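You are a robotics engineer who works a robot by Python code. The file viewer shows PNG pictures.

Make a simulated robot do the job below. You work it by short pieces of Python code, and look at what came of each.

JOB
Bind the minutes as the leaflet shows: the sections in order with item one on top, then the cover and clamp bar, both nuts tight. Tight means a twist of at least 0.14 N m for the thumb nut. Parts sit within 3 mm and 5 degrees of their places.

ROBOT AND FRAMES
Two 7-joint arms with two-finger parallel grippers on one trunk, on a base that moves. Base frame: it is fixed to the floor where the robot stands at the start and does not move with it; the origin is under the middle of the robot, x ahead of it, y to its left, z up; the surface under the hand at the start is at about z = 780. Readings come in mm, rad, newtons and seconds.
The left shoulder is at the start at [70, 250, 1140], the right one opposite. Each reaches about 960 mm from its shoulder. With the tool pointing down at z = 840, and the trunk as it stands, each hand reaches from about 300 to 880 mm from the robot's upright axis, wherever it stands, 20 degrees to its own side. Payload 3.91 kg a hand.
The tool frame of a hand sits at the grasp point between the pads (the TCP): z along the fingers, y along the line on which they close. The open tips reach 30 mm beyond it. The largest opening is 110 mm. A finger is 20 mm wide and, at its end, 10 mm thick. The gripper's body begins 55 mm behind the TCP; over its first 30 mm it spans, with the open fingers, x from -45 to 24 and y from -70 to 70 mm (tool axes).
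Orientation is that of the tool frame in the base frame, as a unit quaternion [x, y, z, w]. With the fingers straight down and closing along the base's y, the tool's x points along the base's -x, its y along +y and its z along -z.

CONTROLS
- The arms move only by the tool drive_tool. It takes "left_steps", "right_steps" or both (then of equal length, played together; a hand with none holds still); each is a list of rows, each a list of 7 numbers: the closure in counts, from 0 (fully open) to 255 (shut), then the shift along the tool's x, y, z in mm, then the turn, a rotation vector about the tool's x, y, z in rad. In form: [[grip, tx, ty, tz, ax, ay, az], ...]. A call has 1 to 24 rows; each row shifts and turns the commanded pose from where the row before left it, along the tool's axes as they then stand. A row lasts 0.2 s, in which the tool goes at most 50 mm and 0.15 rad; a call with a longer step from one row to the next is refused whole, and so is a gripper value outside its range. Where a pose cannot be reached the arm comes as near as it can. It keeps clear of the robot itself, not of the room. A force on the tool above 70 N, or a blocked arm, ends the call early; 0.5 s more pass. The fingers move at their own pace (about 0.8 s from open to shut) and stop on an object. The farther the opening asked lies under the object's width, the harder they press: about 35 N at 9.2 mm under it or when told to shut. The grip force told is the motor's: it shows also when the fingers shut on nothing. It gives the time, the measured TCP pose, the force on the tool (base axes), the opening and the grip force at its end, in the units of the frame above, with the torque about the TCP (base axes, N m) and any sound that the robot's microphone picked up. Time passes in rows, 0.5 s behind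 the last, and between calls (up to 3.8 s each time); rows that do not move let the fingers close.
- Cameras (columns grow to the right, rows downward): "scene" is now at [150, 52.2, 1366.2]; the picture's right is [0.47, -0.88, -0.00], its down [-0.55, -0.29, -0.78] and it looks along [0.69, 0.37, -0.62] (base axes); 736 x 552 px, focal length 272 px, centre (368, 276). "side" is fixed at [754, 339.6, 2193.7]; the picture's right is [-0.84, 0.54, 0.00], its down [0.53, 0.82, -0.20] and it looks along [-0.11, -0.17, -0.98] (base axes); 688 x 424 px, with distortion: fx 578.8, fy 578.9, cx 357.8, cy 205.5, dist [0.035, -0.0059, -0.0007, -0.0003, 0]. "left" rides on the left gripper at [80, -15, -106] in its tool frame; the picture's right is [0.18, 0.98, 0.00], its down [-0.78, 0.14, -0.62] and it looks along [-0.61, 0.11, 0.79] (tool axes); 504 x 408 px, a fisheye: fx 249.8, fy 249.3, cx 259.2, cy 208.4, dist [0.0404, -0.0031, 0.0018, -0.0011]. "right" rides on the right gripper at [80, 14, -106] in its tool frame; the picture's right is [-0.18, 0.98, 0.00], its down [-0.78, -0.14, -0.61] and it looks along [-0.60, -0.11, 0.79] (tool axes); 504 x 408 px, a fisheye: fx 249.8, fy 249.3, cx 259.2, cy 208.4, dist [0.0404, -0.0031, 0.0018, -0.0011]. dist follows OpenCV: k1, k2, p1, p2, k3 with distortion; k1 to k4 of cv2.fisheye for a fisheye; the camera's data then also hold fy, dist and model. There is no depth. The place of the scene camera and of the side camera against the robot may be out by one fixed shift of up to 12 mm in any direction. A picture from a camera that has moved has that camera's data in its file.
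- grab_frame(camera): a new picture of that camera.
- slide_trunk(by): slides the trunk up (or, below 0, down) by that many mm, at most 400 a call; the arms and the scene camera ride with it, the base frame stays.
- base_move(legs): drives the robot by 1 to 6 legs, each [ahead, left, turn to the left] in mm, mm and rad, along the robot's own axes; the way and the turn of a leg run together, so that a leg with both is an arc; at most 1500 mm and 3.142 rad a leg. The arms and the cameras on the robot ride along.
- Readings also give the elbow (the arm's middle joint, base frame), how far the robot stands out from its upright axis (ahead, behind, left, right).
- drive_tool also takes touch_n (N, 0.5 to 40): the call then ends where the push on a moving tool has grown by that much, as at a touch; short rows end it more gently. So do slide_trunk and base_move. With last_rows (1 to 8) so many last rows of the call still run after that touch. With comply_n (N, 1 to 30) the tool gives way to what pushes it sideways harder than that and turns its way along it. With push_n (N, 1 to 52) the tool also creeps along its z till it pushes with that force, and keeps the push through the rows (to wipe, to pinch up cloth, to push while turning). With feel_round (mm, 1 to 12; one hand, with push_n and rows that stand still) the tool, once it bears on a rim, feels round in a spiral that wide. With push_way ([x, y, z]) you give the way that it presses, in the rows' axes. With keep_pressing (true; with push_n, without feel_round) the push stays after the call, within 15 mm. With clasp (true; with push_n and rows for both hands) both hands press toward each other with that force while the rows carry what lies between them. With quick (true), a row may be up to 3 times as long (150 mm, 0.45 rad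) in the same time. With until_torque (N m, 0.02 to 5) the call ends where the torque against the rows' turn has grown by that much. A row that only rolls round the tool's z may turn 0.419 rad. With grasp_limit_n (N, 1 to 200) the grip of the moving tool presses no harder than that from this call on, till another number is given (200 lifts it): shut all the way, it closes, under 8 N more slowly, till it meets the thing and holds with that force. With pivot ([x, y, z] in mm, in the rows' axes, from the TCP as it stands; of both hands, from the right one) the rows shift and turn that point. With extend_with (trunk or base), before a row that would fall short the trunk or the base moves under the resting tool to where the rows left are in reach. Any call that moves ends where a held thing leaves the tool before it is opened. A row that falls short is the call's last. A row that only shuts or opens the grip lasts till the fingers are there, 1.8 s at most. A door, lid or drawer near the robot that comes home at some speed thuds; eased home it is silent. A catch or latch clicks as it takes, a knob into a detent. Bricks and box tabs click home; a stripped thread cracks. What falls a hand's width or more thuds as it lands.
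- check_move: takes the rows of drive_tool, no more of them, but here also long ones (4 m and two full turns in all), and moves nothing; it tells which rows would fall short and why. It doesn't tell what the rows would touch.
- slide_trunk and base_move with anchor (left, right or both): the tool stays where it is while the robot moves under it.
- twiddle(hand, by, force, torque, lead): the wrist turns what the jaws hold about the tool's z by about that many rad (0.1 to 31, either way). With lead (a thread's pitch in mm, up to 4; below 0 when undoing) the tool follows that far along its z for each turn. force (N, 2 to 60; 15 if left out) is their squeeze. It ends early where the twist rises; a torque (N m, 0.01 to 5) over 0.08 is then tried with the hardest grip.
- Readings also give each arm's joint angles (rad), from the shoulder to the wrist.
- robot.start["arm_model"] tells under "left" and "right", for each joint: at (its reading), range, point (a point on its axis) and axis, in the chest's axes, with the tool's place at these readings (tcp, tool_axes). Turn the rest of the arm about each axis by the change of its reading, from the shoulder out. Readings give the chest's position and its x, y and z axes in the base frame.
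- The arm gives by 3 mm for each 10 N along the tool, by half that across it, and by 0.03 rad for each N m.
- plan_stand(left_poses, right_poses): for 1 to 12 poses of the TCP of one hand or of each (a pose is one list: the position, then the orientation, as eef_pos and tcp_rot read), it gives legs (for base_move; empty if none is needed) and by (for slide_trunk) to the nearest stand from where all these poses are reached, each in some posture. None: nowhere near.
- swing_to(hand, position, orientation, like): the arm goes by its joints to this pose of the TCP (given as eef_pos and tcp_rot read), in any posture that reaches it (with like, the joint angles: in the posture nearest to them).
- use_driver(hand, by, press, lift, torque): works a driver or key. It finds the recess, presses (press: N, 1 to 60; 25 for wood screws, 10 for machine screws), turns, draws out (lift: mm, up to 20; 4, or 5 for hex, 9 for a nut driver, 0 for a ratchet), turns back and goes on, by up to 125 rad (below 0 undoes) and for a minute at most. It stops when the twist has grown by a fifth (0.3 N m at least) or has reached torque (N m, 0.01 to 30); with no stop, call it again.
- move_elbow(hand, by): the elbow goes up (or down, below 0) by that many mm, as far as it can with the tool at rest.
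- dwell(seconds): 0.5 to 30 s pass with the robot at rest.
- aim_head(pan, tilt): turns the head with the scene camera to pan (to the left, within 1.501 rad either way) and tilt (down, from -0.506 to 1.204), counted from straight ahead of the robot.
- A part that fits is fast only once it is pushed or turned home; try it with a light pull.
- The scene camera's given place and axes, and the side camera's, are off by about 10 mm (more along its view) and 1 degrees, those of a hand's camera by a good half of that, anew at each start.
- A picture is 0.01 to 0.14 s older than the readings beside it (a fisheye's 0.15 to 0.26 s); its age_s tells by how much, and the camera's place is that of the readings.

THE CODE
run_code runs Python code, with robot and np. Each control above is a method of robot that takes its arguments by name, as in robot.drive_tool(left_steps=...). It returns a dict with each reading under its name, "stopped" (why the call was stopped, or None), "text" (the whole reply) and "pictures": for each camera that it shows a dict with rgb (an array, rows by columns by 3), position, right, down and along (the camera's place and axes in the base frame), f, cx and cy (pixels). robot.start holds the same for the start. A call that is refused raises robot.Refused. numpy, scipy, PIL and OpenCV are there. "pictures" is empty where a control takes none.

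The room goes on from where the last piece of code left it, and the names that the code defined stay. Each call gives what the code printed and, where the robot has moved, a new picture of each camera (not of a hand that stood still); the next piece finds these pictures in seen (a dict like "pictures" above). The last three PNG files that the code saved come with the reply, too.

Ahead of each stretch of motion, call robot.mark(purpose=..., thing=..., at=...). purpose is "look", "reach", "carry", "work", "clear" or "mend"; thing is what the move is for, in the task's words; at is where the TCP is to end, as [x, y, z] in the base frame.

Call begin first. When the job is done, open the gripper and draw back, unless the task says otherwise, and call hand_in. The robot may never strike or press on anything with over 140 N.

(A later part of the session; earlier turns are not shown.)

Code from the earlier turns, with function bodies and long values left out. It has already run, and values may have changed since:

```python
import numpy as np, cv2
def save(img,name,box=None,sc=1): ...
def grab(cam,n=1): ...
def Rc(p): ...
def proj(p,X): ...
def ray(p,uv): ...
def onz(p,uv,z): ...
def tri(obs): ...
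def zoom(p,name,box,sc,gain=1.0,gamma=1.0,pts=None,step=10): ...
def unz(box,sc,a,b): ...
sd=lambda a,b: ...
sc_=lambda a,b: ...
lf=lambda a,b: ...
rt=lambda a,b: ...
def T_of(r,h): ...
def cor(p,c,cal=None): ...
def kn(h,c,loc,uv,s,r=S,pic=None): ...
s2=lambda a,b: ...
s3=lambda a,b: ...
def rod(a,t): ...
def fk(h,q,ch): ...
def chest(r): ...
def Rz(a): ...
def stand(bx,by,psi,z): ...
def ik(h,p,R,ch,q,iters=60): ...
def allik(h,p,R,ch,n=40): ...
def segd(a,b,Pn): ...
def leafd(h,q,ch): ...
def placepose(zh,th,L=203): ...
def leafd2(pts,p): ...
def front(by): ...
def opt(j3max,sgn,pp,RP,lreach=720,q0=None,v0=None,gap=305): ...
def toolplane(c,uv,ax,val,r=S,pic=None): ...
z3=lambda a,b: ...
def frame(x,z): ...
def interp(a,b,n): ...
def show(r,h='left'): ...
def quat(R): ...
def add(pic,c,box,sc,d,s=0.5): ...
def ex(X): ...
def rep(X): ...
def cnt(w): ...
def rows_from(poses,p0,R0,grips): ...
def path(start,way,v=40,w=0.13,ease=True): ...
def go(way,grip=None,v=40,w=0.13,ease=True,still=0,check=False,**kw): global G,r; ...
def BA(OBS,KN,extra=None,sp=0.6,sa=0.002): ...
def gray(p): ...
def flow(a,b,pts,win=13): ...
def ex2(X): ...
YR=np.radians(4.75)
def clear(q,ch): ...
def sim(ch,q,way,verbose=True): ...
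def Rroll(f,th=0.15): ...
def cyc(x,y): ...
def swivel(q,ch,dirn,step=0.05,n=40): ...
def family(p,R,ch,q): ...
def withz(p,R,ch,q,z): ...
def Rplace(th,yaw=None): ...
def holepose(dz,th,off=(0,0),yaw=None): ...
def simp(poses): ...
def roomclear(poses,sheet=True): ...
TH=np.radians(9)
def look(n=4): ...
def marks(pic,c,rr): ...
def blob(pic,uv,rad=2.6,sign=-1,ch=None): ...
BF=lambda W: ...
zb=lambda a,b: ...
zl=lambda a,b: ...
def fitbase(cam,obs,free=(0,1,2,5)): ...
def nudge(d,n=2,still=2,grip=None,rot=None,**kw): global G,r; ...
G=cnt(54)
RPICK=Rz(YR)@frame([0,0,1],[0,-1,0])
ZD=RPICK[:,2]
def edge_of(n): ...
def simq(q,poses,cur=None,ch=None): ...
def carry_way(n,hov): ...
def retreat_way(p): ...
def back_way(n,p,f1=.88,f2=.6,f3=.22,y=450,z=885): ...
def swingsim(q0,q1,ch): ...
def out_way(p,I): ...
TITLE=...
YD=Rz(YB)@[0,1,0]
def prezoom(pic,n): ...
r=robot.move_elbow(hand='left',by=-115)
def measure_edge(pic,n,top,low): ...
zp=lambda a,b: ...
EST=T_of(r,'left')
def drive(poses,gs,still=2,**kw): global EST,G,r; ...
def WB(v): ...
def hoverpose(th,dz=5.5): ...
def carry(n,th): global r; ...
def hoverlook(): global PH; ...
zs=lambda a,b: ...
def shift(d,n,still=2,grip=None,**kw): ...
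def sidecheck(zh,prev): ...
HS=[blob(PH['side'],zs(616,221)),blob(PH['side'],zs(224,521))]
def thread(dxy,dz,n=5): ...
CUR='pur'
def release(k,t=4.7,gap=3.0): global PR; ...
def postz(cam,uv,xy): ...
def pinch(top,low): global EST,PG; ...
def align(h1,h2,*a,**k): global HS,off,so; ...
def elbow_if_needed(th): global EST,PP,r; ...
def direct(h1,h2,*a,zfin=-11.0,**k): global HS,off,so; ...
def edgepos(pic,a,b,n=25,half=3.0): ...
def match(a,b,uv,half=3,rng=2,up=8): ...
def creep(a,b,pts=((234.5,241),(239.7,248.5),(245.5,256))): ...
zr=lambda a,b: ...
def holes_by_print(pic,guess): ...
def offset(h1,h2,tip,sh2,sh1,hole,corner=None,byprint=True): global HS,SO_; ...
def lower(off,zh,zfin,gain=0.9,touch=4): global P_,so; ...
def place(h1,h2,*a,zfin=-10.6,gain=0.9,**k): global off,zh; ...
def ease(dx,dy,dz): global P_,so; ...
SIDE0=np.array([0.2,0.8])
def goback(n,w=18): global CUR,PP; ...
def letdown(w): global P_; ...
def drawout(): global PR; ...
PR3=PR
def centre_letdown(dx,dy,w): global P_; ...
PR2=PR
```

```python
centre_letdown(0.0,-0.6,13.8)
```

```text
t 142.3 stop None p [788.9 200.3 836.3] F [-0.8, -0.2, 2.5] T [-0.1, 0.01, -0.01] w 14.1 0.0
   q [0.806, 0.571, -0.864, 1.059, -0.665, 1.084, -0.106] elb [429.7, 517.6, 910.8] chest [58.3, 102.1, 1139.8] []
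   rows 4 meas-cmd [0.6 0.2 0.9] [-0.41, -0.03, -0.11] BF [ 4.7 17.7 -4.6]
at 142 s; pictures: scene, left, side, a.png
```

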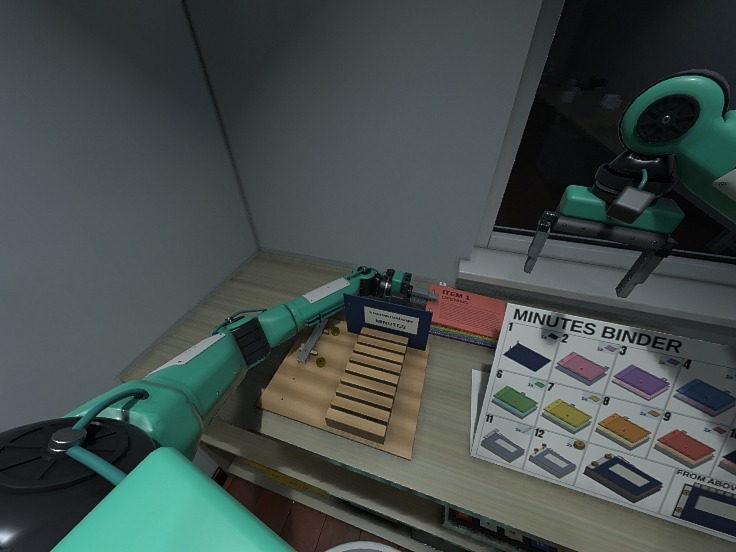

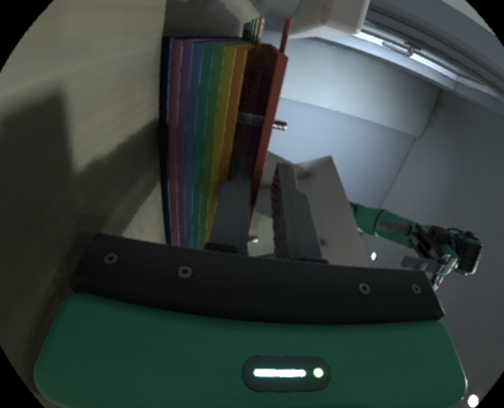

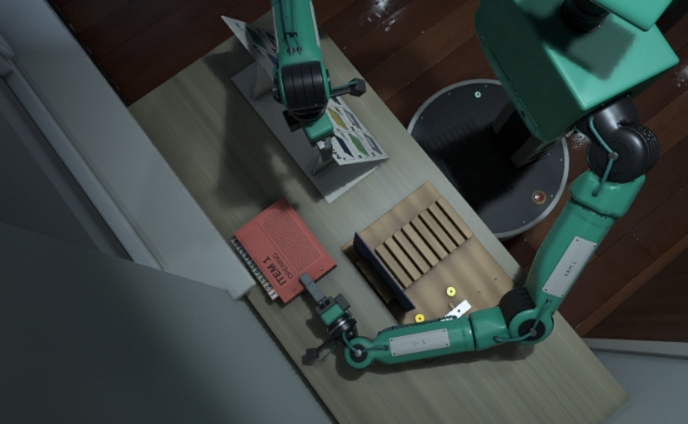

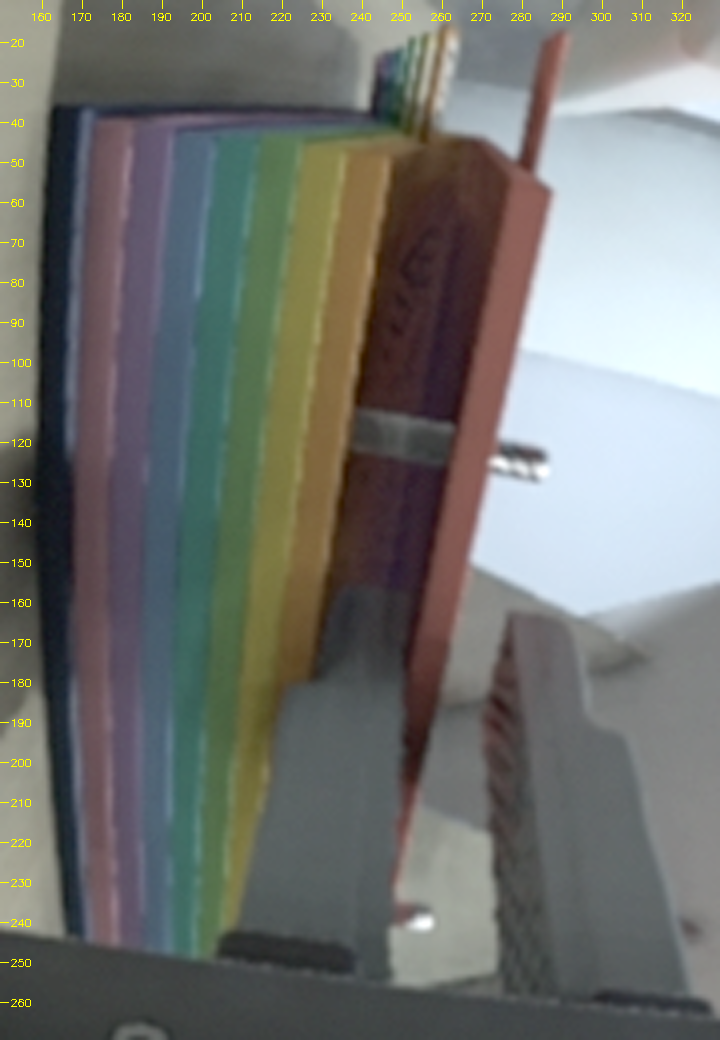

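```python
def drawout(rise=0.3):
    global PR
    p,R=EST; robot.mark(purpose='clear',thing=TITLE[CUR],at=(p+YD*45).tolist())
    p2=[(p+YD*a+[0,0,b],R) for a,b in((8,rise),(24,rise),(39,rise+1),(45,2))]; drive(p2,[G]*len(p2),still=1)
    PR=look(3); zoom(PR['left'],'a.png',(150,10,380,250),4,gain=1.3,gamma=0.6); zoom(PR['side'],'b.png',(225,190,345,312),7,gamma=0.8)
drawout(0.2); print(creep(PR2['side'],PR['side'],((251,263.5),(256.5,271),(262,278.5))))
```

```text
t 143.4 stop None p [784.8 245.8 837.8] F [0.7, 0.5, 1.1] T [0.03, -0.01, 0.02] w 14.1 0.0
   q [0.791, 0.634, -0.84, 1.058, -0.642, 1.143, -0.119] elb [417.3, 541.2, 912.6] chest [58.7, 102.4, 1139.7] []
   rows 5 meas-cmd [-0.2  0.8  0. ] [0.08, -0.01, 0.1] BF [ 4.2 63.4 -3.1]
[[0.0, 0.0, 0.99], [0.0, 0.0, 1.0], [0.0, 0.0, 0.99]]
at 143 s; pictures: scene, left, side, a.png, b.png
```

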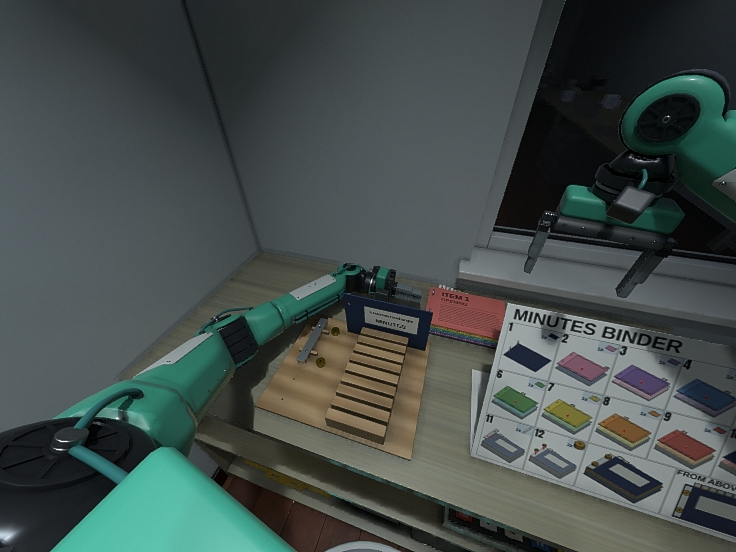

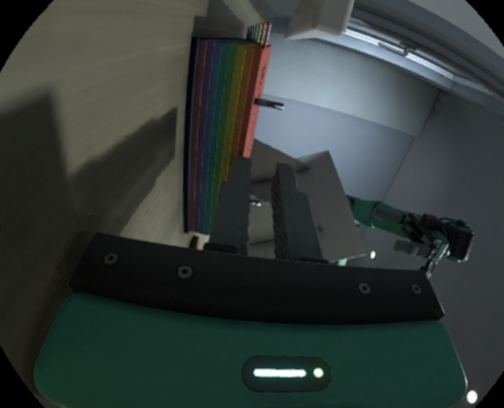

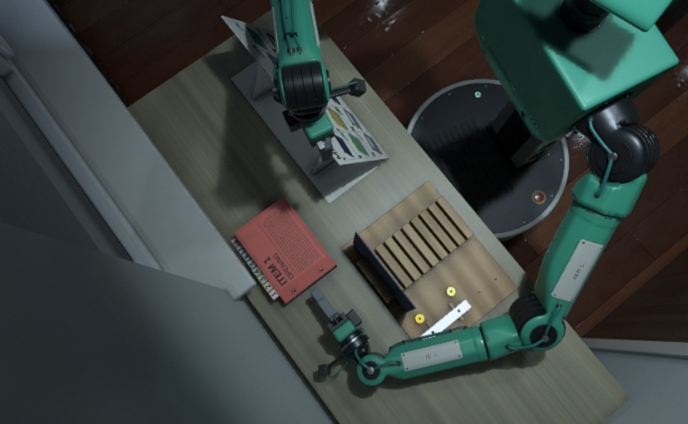

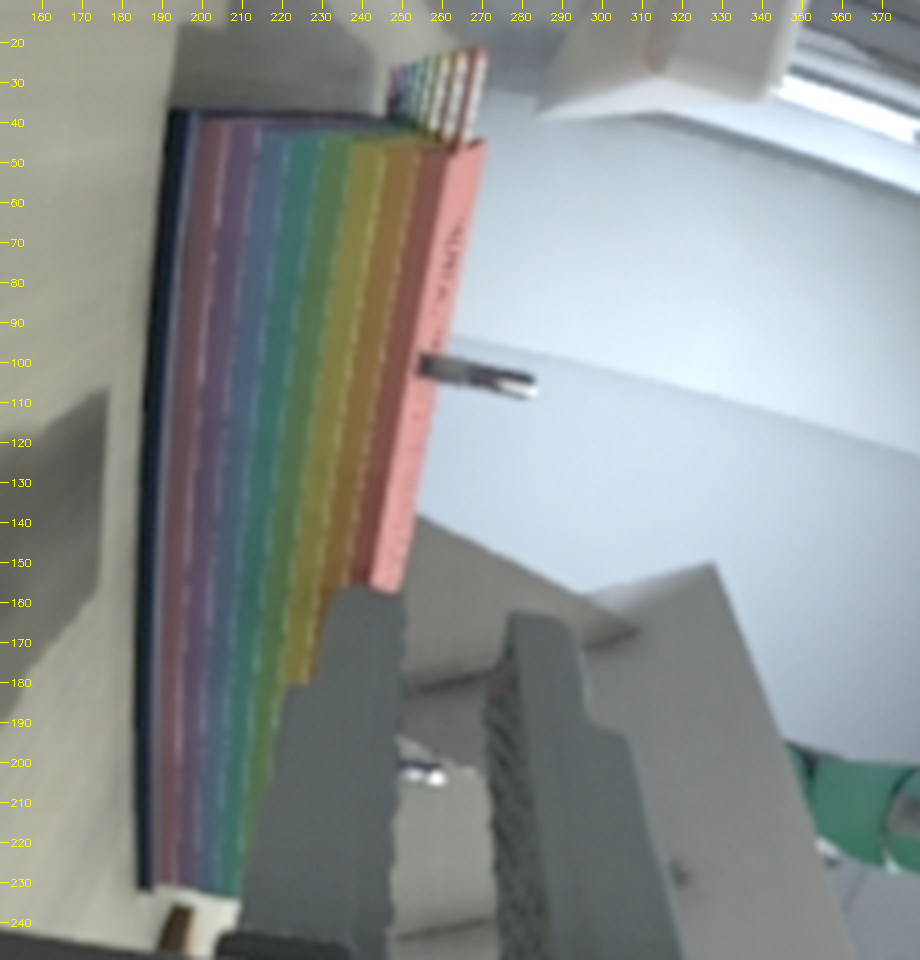

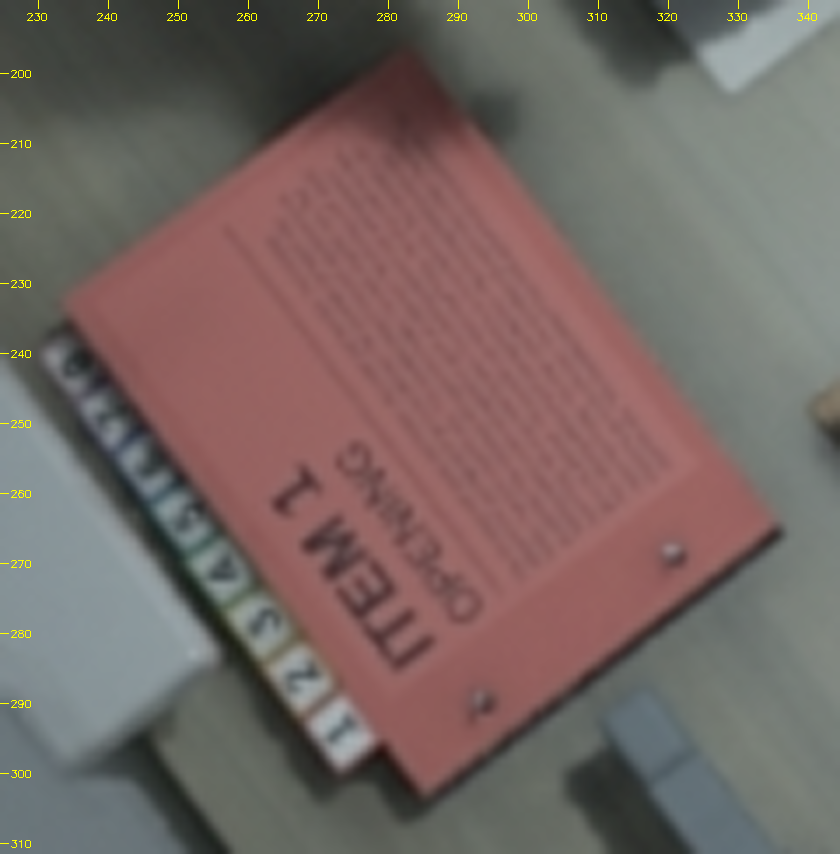

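```python
PR1=PR
_edge_of=edge_of
def edge_of(n): return np.array([629.3,374.7,861.1]) if n=='cov' else _edge_of(n)
CUR='cov'; pre=edge_of('cov')-ZD*48+[1.0,0.5,0]
way=[([765,335,868],Rroll(.66,TH)),([700,432,878],Rroll(.28,TH)),(pre-ZD*10+[10,0,5],Rroll(.03,TH)),(pre,RPICK)]
ps=path(EST,way,v=46,w=0.143); rc=roomclear(ps,False); print(len(ps),rc.min(0).round(),rc[:,0].round()); q=simp(ps)
assert q is not None and rc[:,0].min()>12
robot.mark(purpose='reach',thing='cover',at=(edge_of('cov')-ZD*6).tolist())
drive(ps,[cnt(18)]*len(ps),still=2)
PP=grab('left',4); zoom(PP,'a.png',(220,20,340,220),6,gamma=0.6); elbow_if_needed(np.radians(3.5))
```

```text
13 [ 21. 301.  26.  99. 790.] [101.  92.  83.  74.  66.  69.  81.  79.  65.  49.  35.  28.  21.]
end q [0.17, 0.96, -0.26, 1.47, -0.57, 1.32, -1.68] elbow [243. 658. 912.] clear rack/table/wall [59. 36. 89.]
t 146.7 stop None p [624.5 422.1 861.8] F [0.6, -0.5, 0.7] T [-0.01, -0.02, -0.01] w 18.2 0.0
   q [0.175, 0.969, -0.279, 1.482, -0.562, 1.302, -1.681] elb [242.7, 659.3, 917.1] chest [58.8, 103.7, 1139.8] []
   rows 15 meas-cmd [-1.8 -0.9  0.7] [0.22, 0.24, -0.05] BF [-141.8  251.7   20.9]
carry as is: ok True wall 64 max dq 0.13
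at 147 s; pictures: scene, left, side, a.png
```

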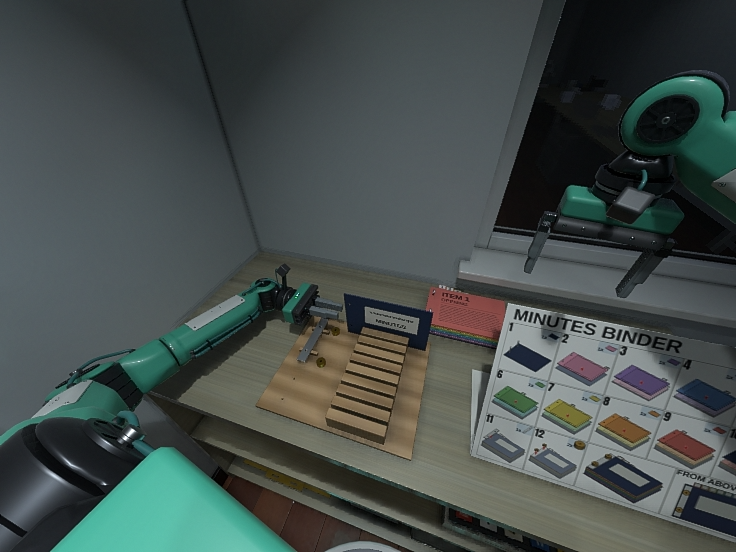

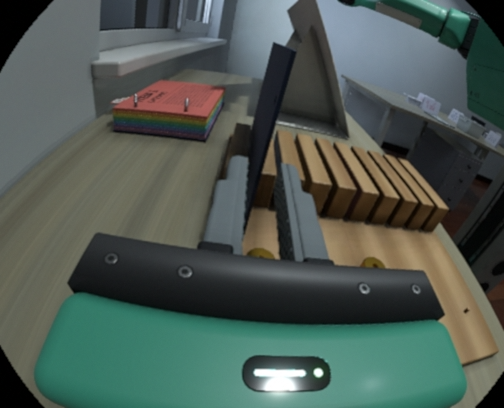

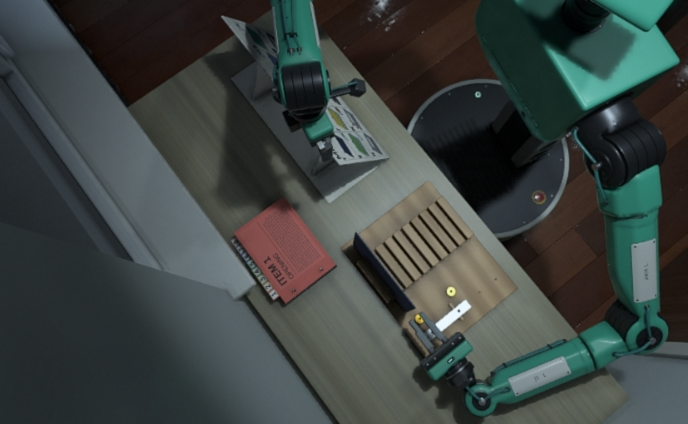

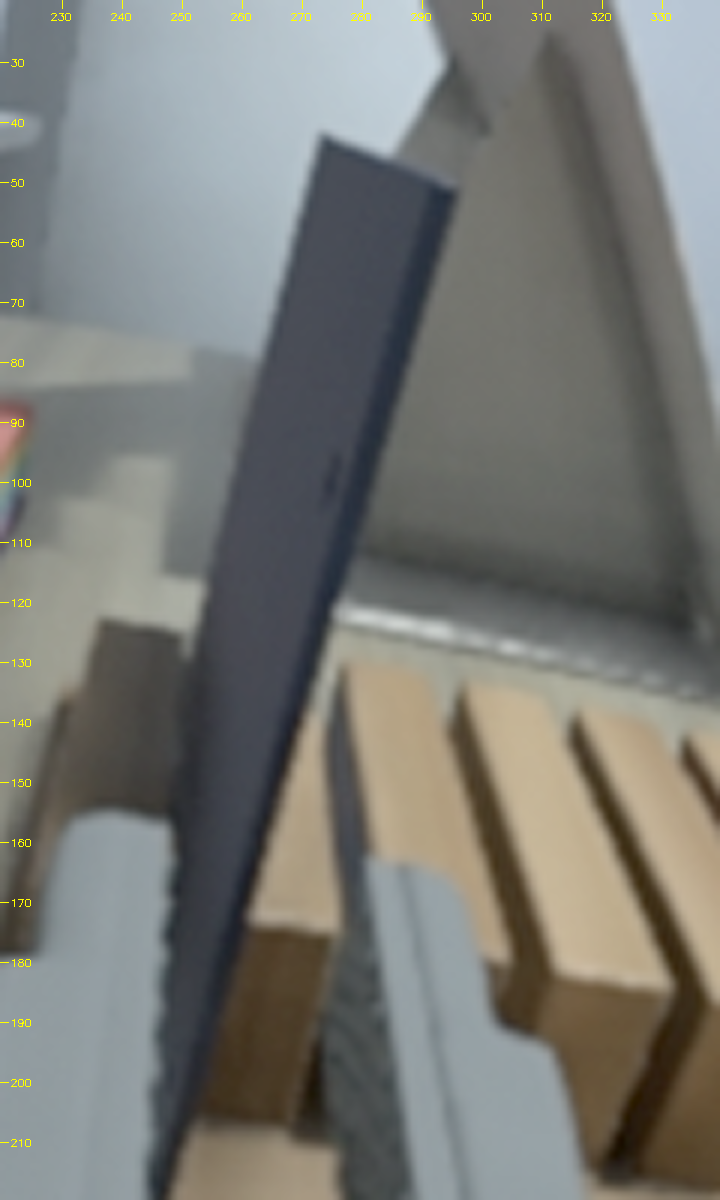

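```python
_me=measure_edge
def measure_edge(pic,n,top,low):
    e=_me(pic,n,top,low); return e+Rz(YR)@[2.6,0,0]
pinch((446,189),(158,1198))
measure_edge=_me
AIM=np.array([1.2,1.5])
carry('cov',np.radians(3.5)); hoverlook()
zoom(PH['side'],'b.png',(275,250,345,312),14,gain=1.8,gamma=0.8)
```

```text
top [72.4  4.7 47.6] low [-54.   -2.3  47.6] mid [-1.5  0.6 47.6]
edge [631.2 374.9 860.7] map [629.3 374.7 861.1]
t 148.3 stop None p [632.2 380.6 860.9] F [0.3, -0.2, 0.1] T [0.01, 0.0, -0.02] w 2.7 35.0
   q [0.215, 0.929, -0.333, 1.529, -0.6, 1.222, -1.66] elb [253.3, 648.7, 907.9] chest [58.8, 103.5, 1139.7] []
   rows 6 meas-cmd [ 0.4 -0.3  0.6] [0.29, -0.16, 0.01] BF [-137.4  209.7   20. ]
23 [ 37.  99.  31.  12. 797.]
end q [0.83, 0.61, -0.93, 1.1, -0.59, 1.05, -0.12] elbow [429. 531. 922.] clear rack/table/wall [27. 41. 62.]
t 153.3 stop None p [786.2 202.3 846.4] F [-0.7, 1.0, -0.9] T [0.1, 0.01, 0.02] w 2.7 34.8
   q [0.822, 0.6, -0.906, 1.096, -0.604, 1.054, -0.115] elb [425.3, 529.1, 920.4] chest [59.1, 103.0, 1140.8] []
   rows 24 meas-cmd [ 0.9  0.8 -2.3] [-0.09, 0.01, 0.21] BF [ 2.2 19.9  5.5]
at 154 s; pictures: scene, left, side, c.png, a.png, b.png
```

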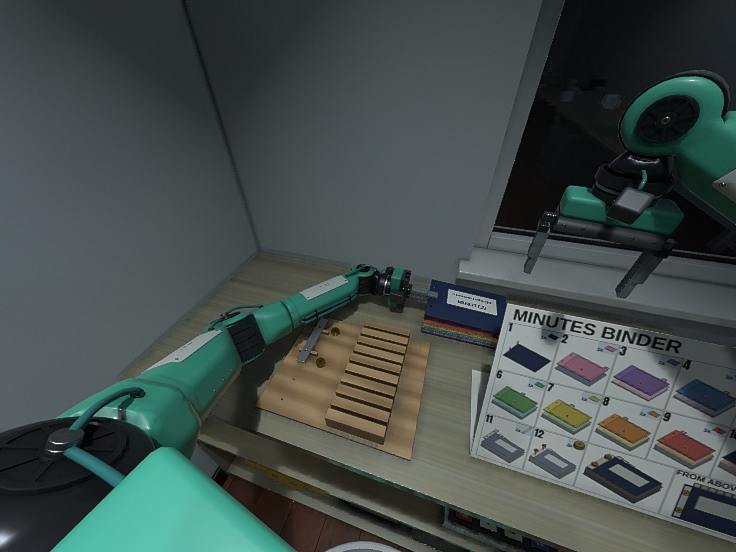

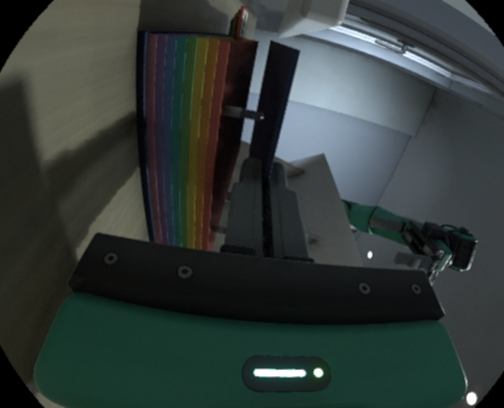

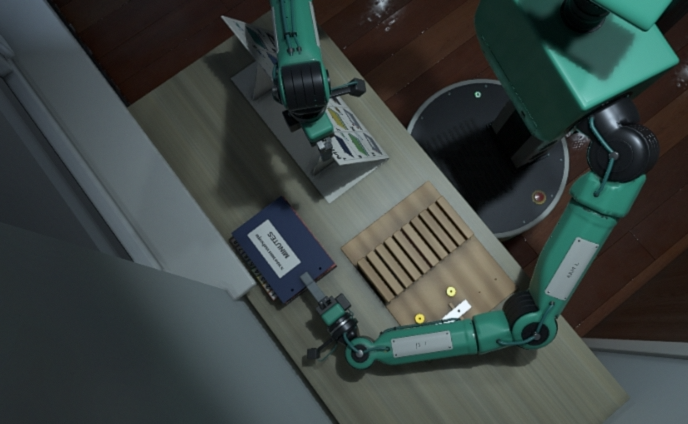

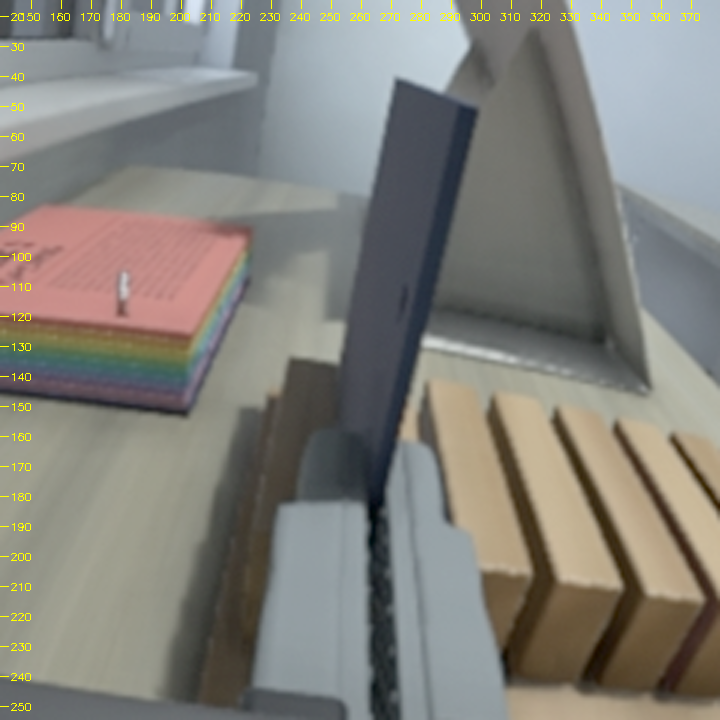

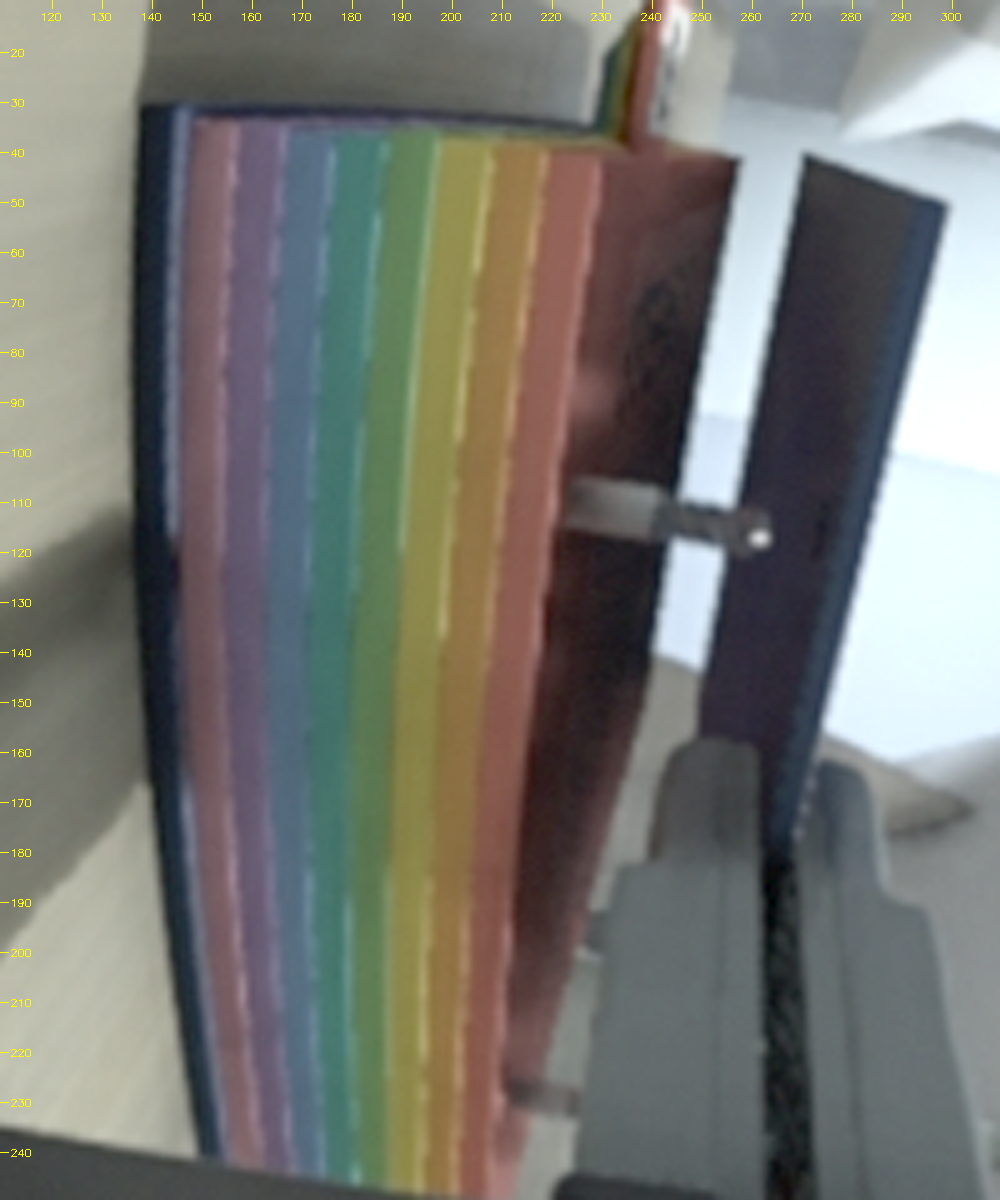

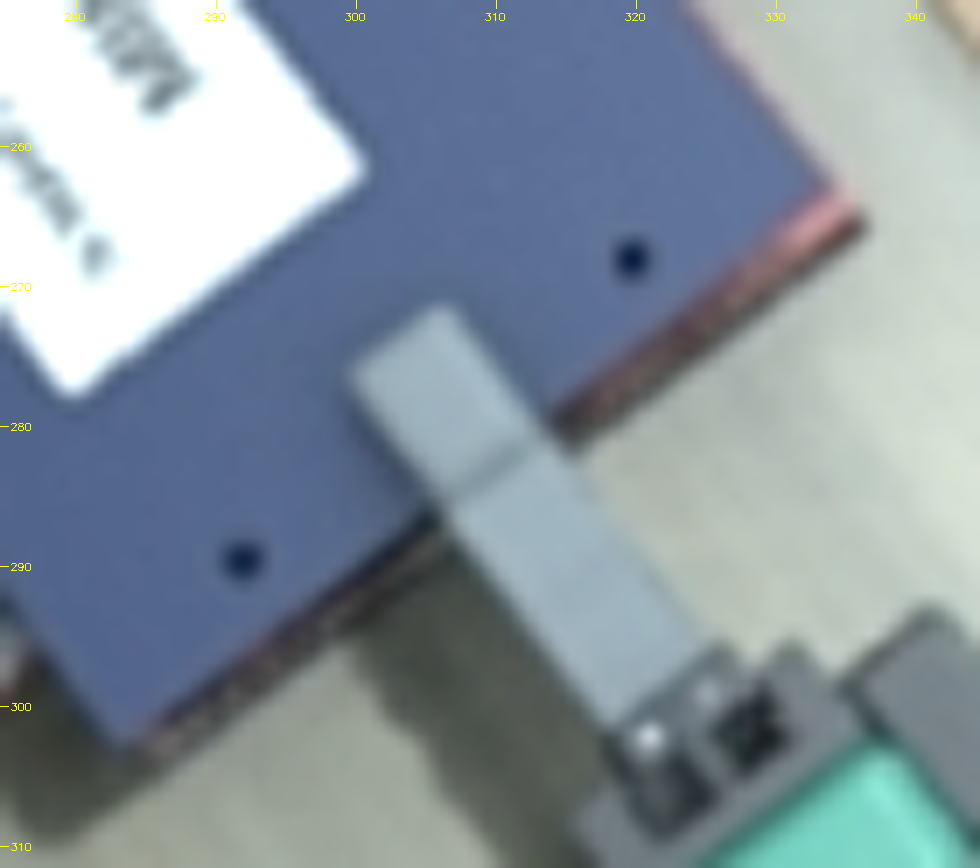

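```python
zoom(PH['left'],'a.png',(110,10,310,250),5,gain=1.6,gamma=0.6)
zoom(PH['side'],'b.png',(275,250,345,312),14,gamma=0.8)
zoom(PH['right'],'c.png',(0,0,504,408),2,gamma=0.8)
```

```text
at 154 s; pictures: a.png, b.png, c.png
```

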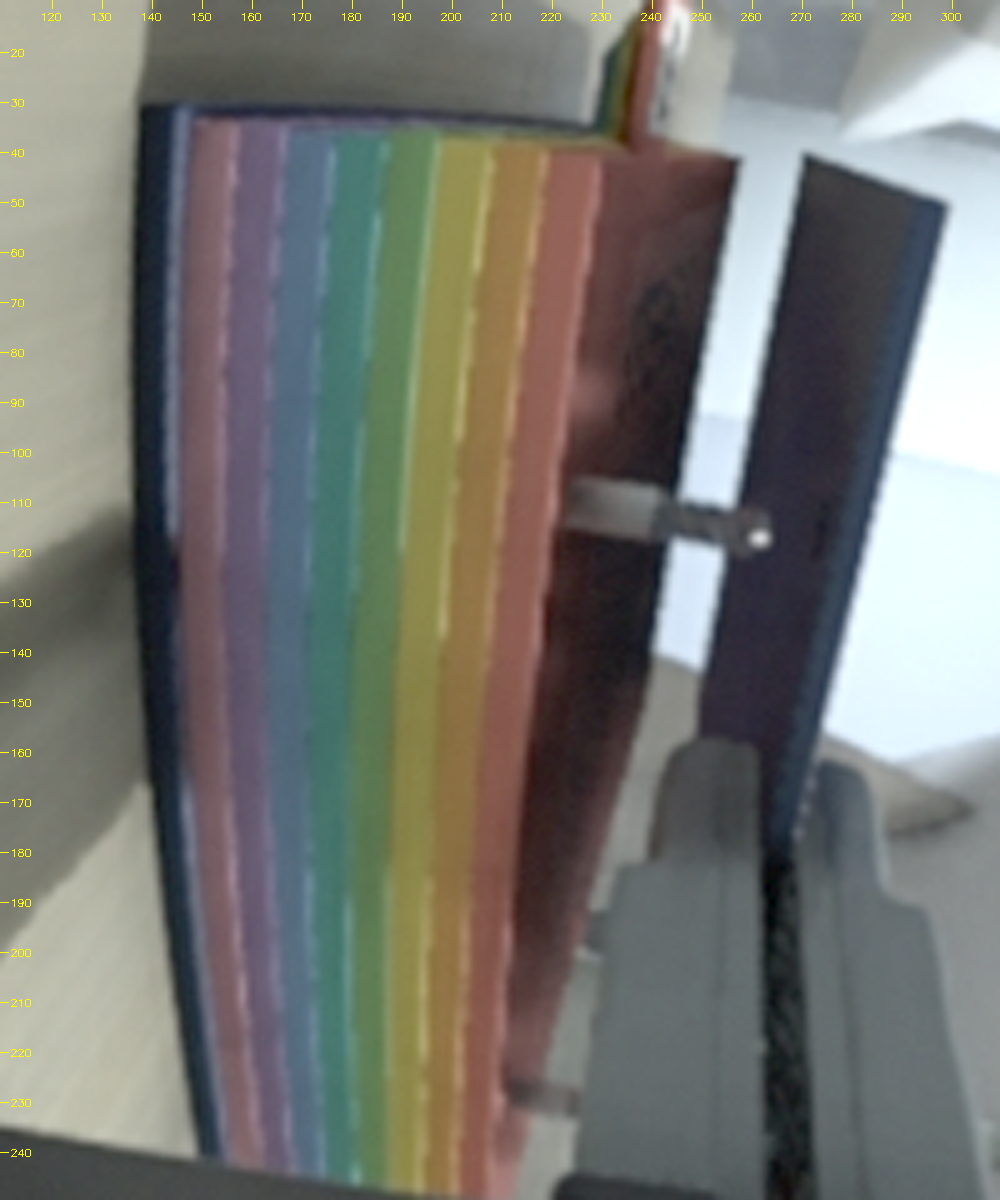

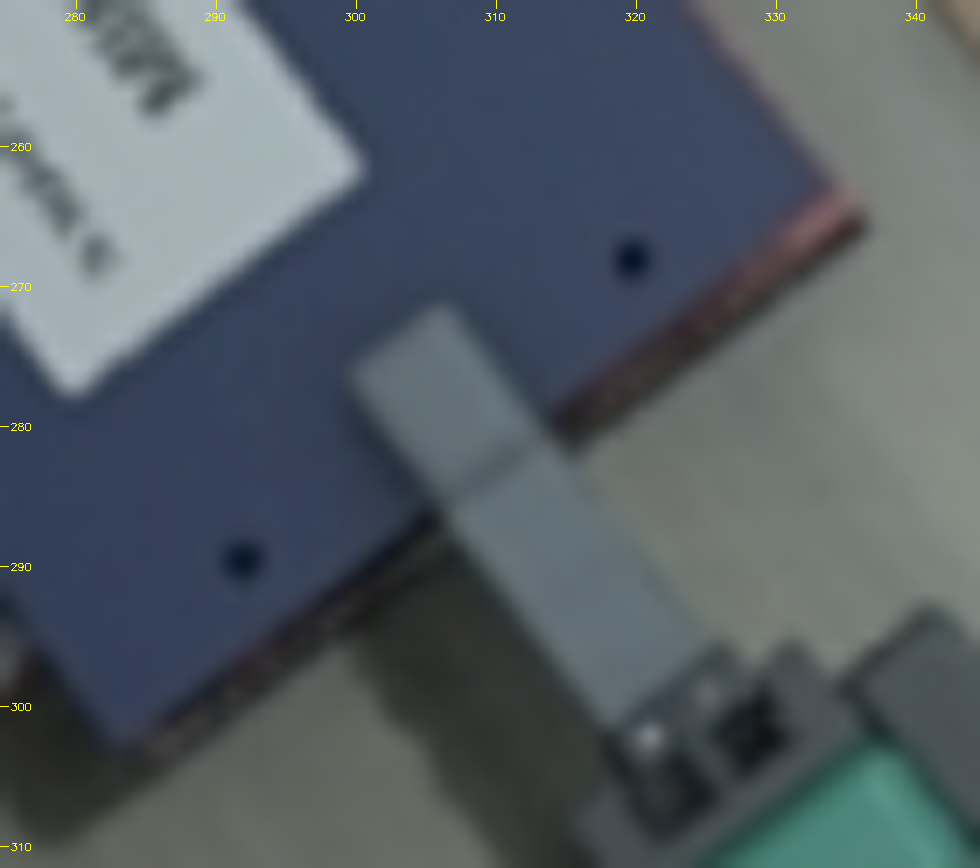

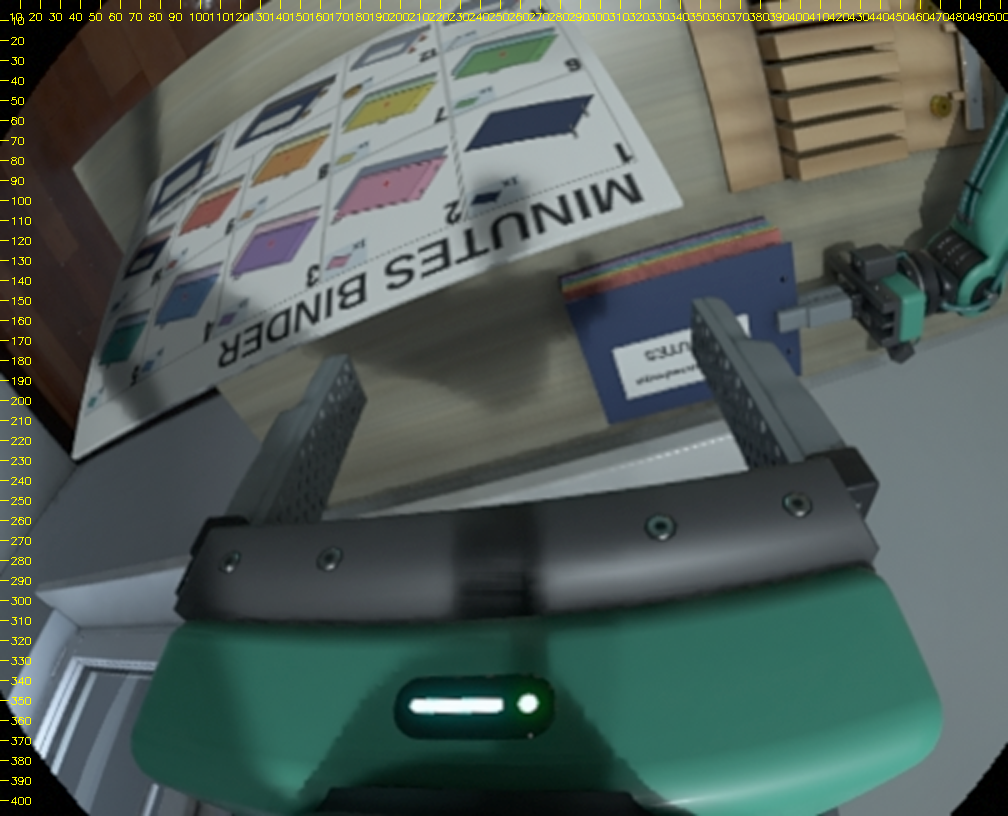

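```python
off,zh,yaw=offset((632,259),(242,560),(771,531),(655,517),(570,1100),(820,530),(178,108),byprint=False)
print(SIDE0,HS,BF(EST[0]),BF(T_of(r,'left')[0]))
zoom(PH['left'],'a.png',(235,90,295,140),16,gain=4,gamma=0.8)
```

```text
base by left [ 0.   0.7 -0.7] hole mid height 7.3 | side [1.8 0.9] blobs [1.8 0.9] yaw 0.24 | perp left 1.5 side 1.51
offset [1.8 0.9]
[0.2 0.8] [array([319.7, 268. ]), array([291.9, 289.6])] [ 1.6 19.5  6.9] [ 3.3 19.3  6.8]
at 154 s; pictures: a.png
```

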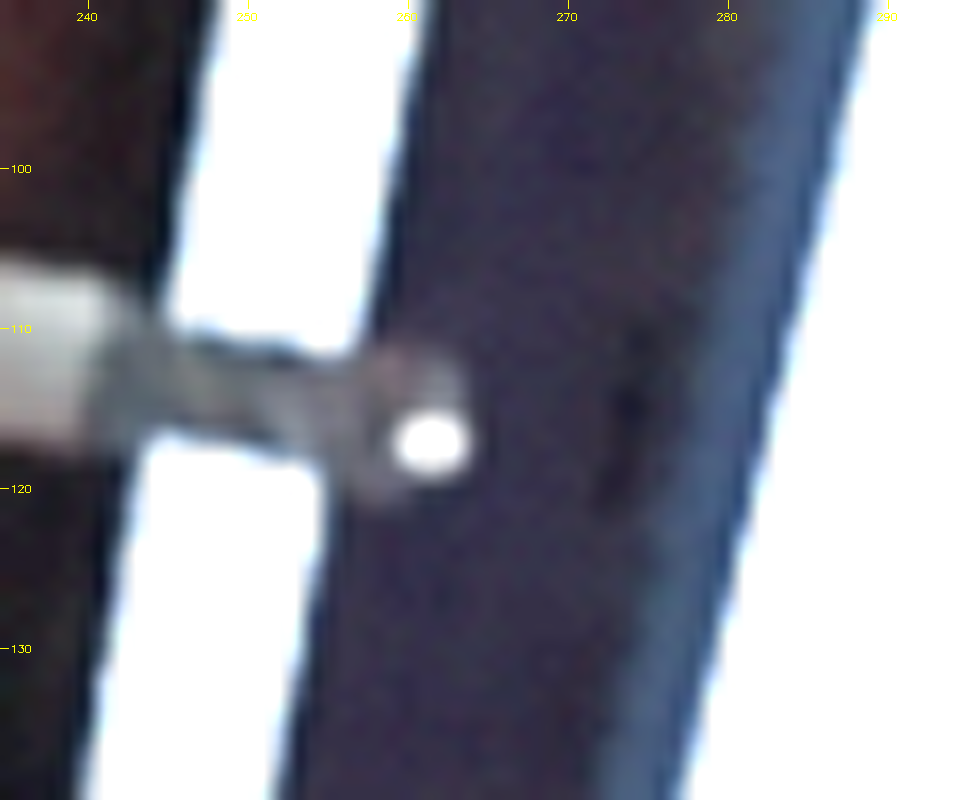

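```python
lower(np.array([1.85,0.45]),7.3,-4.3)
ps_=grab('side',6); zoom(ps_,'b.png',(275,250,345,312),14,gamma=0.8)
```

```text
t 155.4 stop None p [783.9 201.8 837.3] F [0.1, 0.6, -1.5] T [0.1, -0.01, 0.0] w 2.7 35.2
   q [0.812, 0.593, -0.906, 1.082, -0.604, 1.059, -0.131] elb [425.8, 525.1, 917.9] chest [59.1, 103.0, 1140.7] []
   rows 7 meas-cmd [-0.1  0.7  1.1] [-0.06, 0.01, 0.12] BF [-0.2 19.6 -3.6]
   flow [[0.86, -0.04], [1.09, -0.24], [0.88, -0.19], [0.89, -0.09]] side offset [0.2 0.6]
at 155 s; pictures: scene, left, side, a.png, b.png
```

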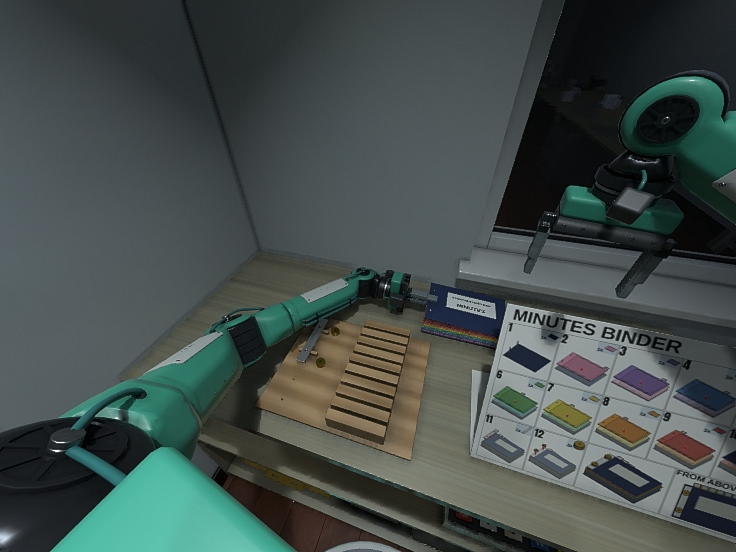

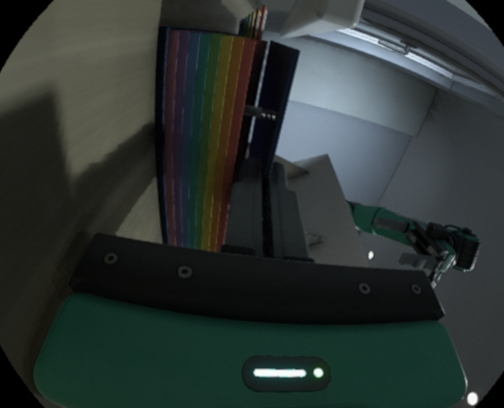

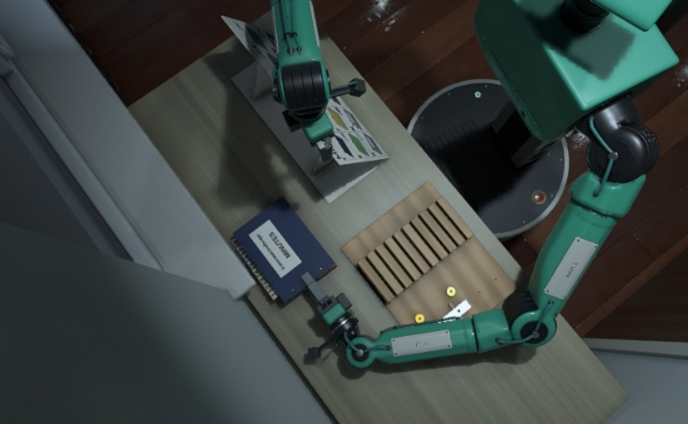

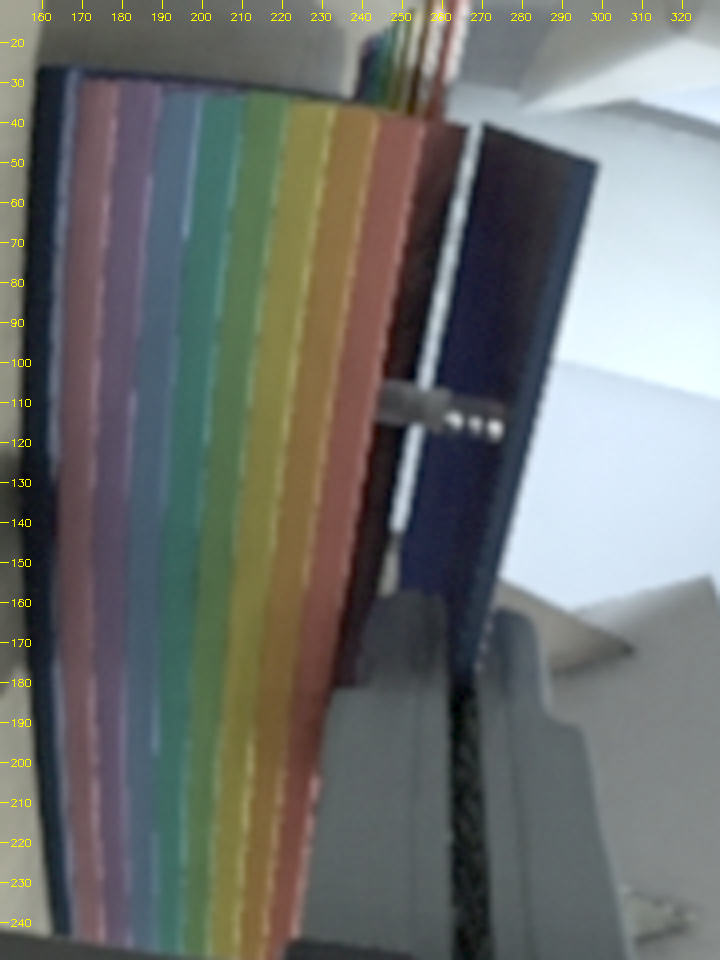

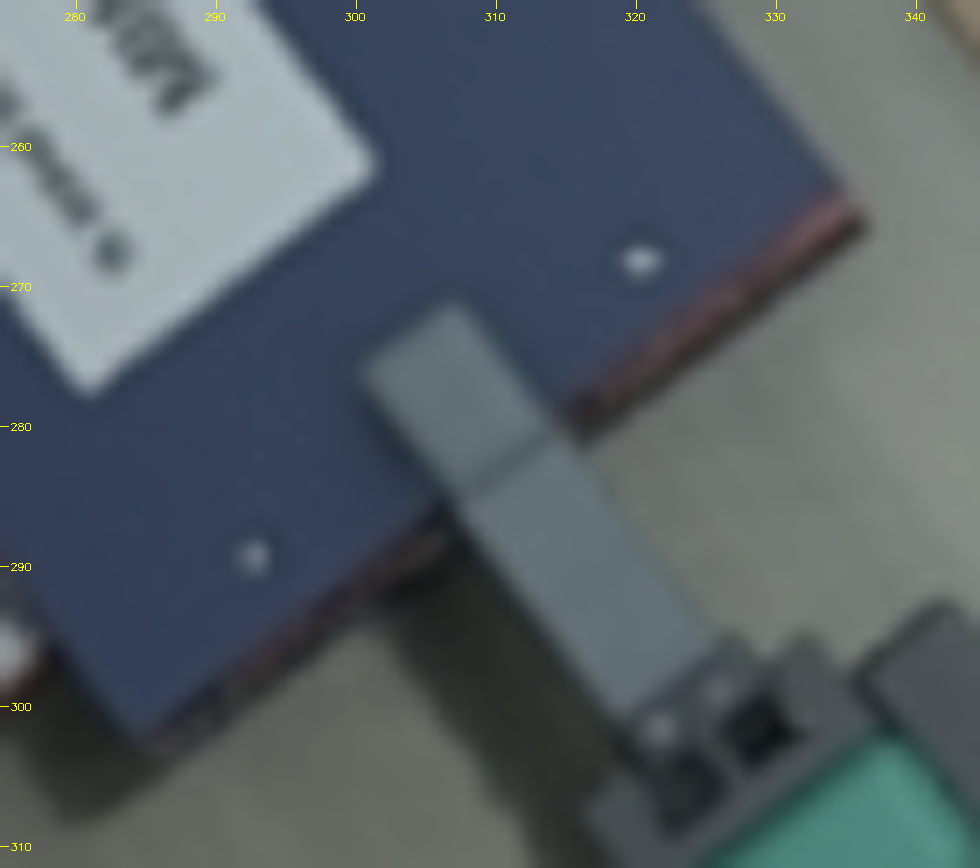

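```python
p,R=EST; g7=cnt(7)
robot.mark(purpose='clear',thing=TITLE[CUR],at=(p+YD*31).tolist())
ps=[(p,R)]+[(p+YD*a,R) for a in (5,13,20,23.5,26,28.5,31)]
drive(ps,[g7]*len(ps),still=2)
PR=look(3); zoom(PR['left'],'a.png',(150,10,380,250),4,gain=1.3,gamma=0.6); zoom(PR['side'],'b.png',(225,190,345,312),7,gamma=0.8)
```

```text
t 157.9 stop None p [781.1 234.1 837.4] F [0.2, -0.4, 0.5] T [0.03, 0.02, -0.01] w 7.1 0.0
   q [0.798, 0.635, -0.888, 1.079, -0.588, 1.105, -0.141] elb [417.9, 543.0, 919.8] chest [58.9, 103.1, 1140.7] []
   rows 10 meas-cmd [-0.5  1.8  0.8] [-0.03, 0.01, 0.07] BF [-0.4 52.  -3.5]
at 158 s; pictures: scene, left, side, a.png, b.png
```

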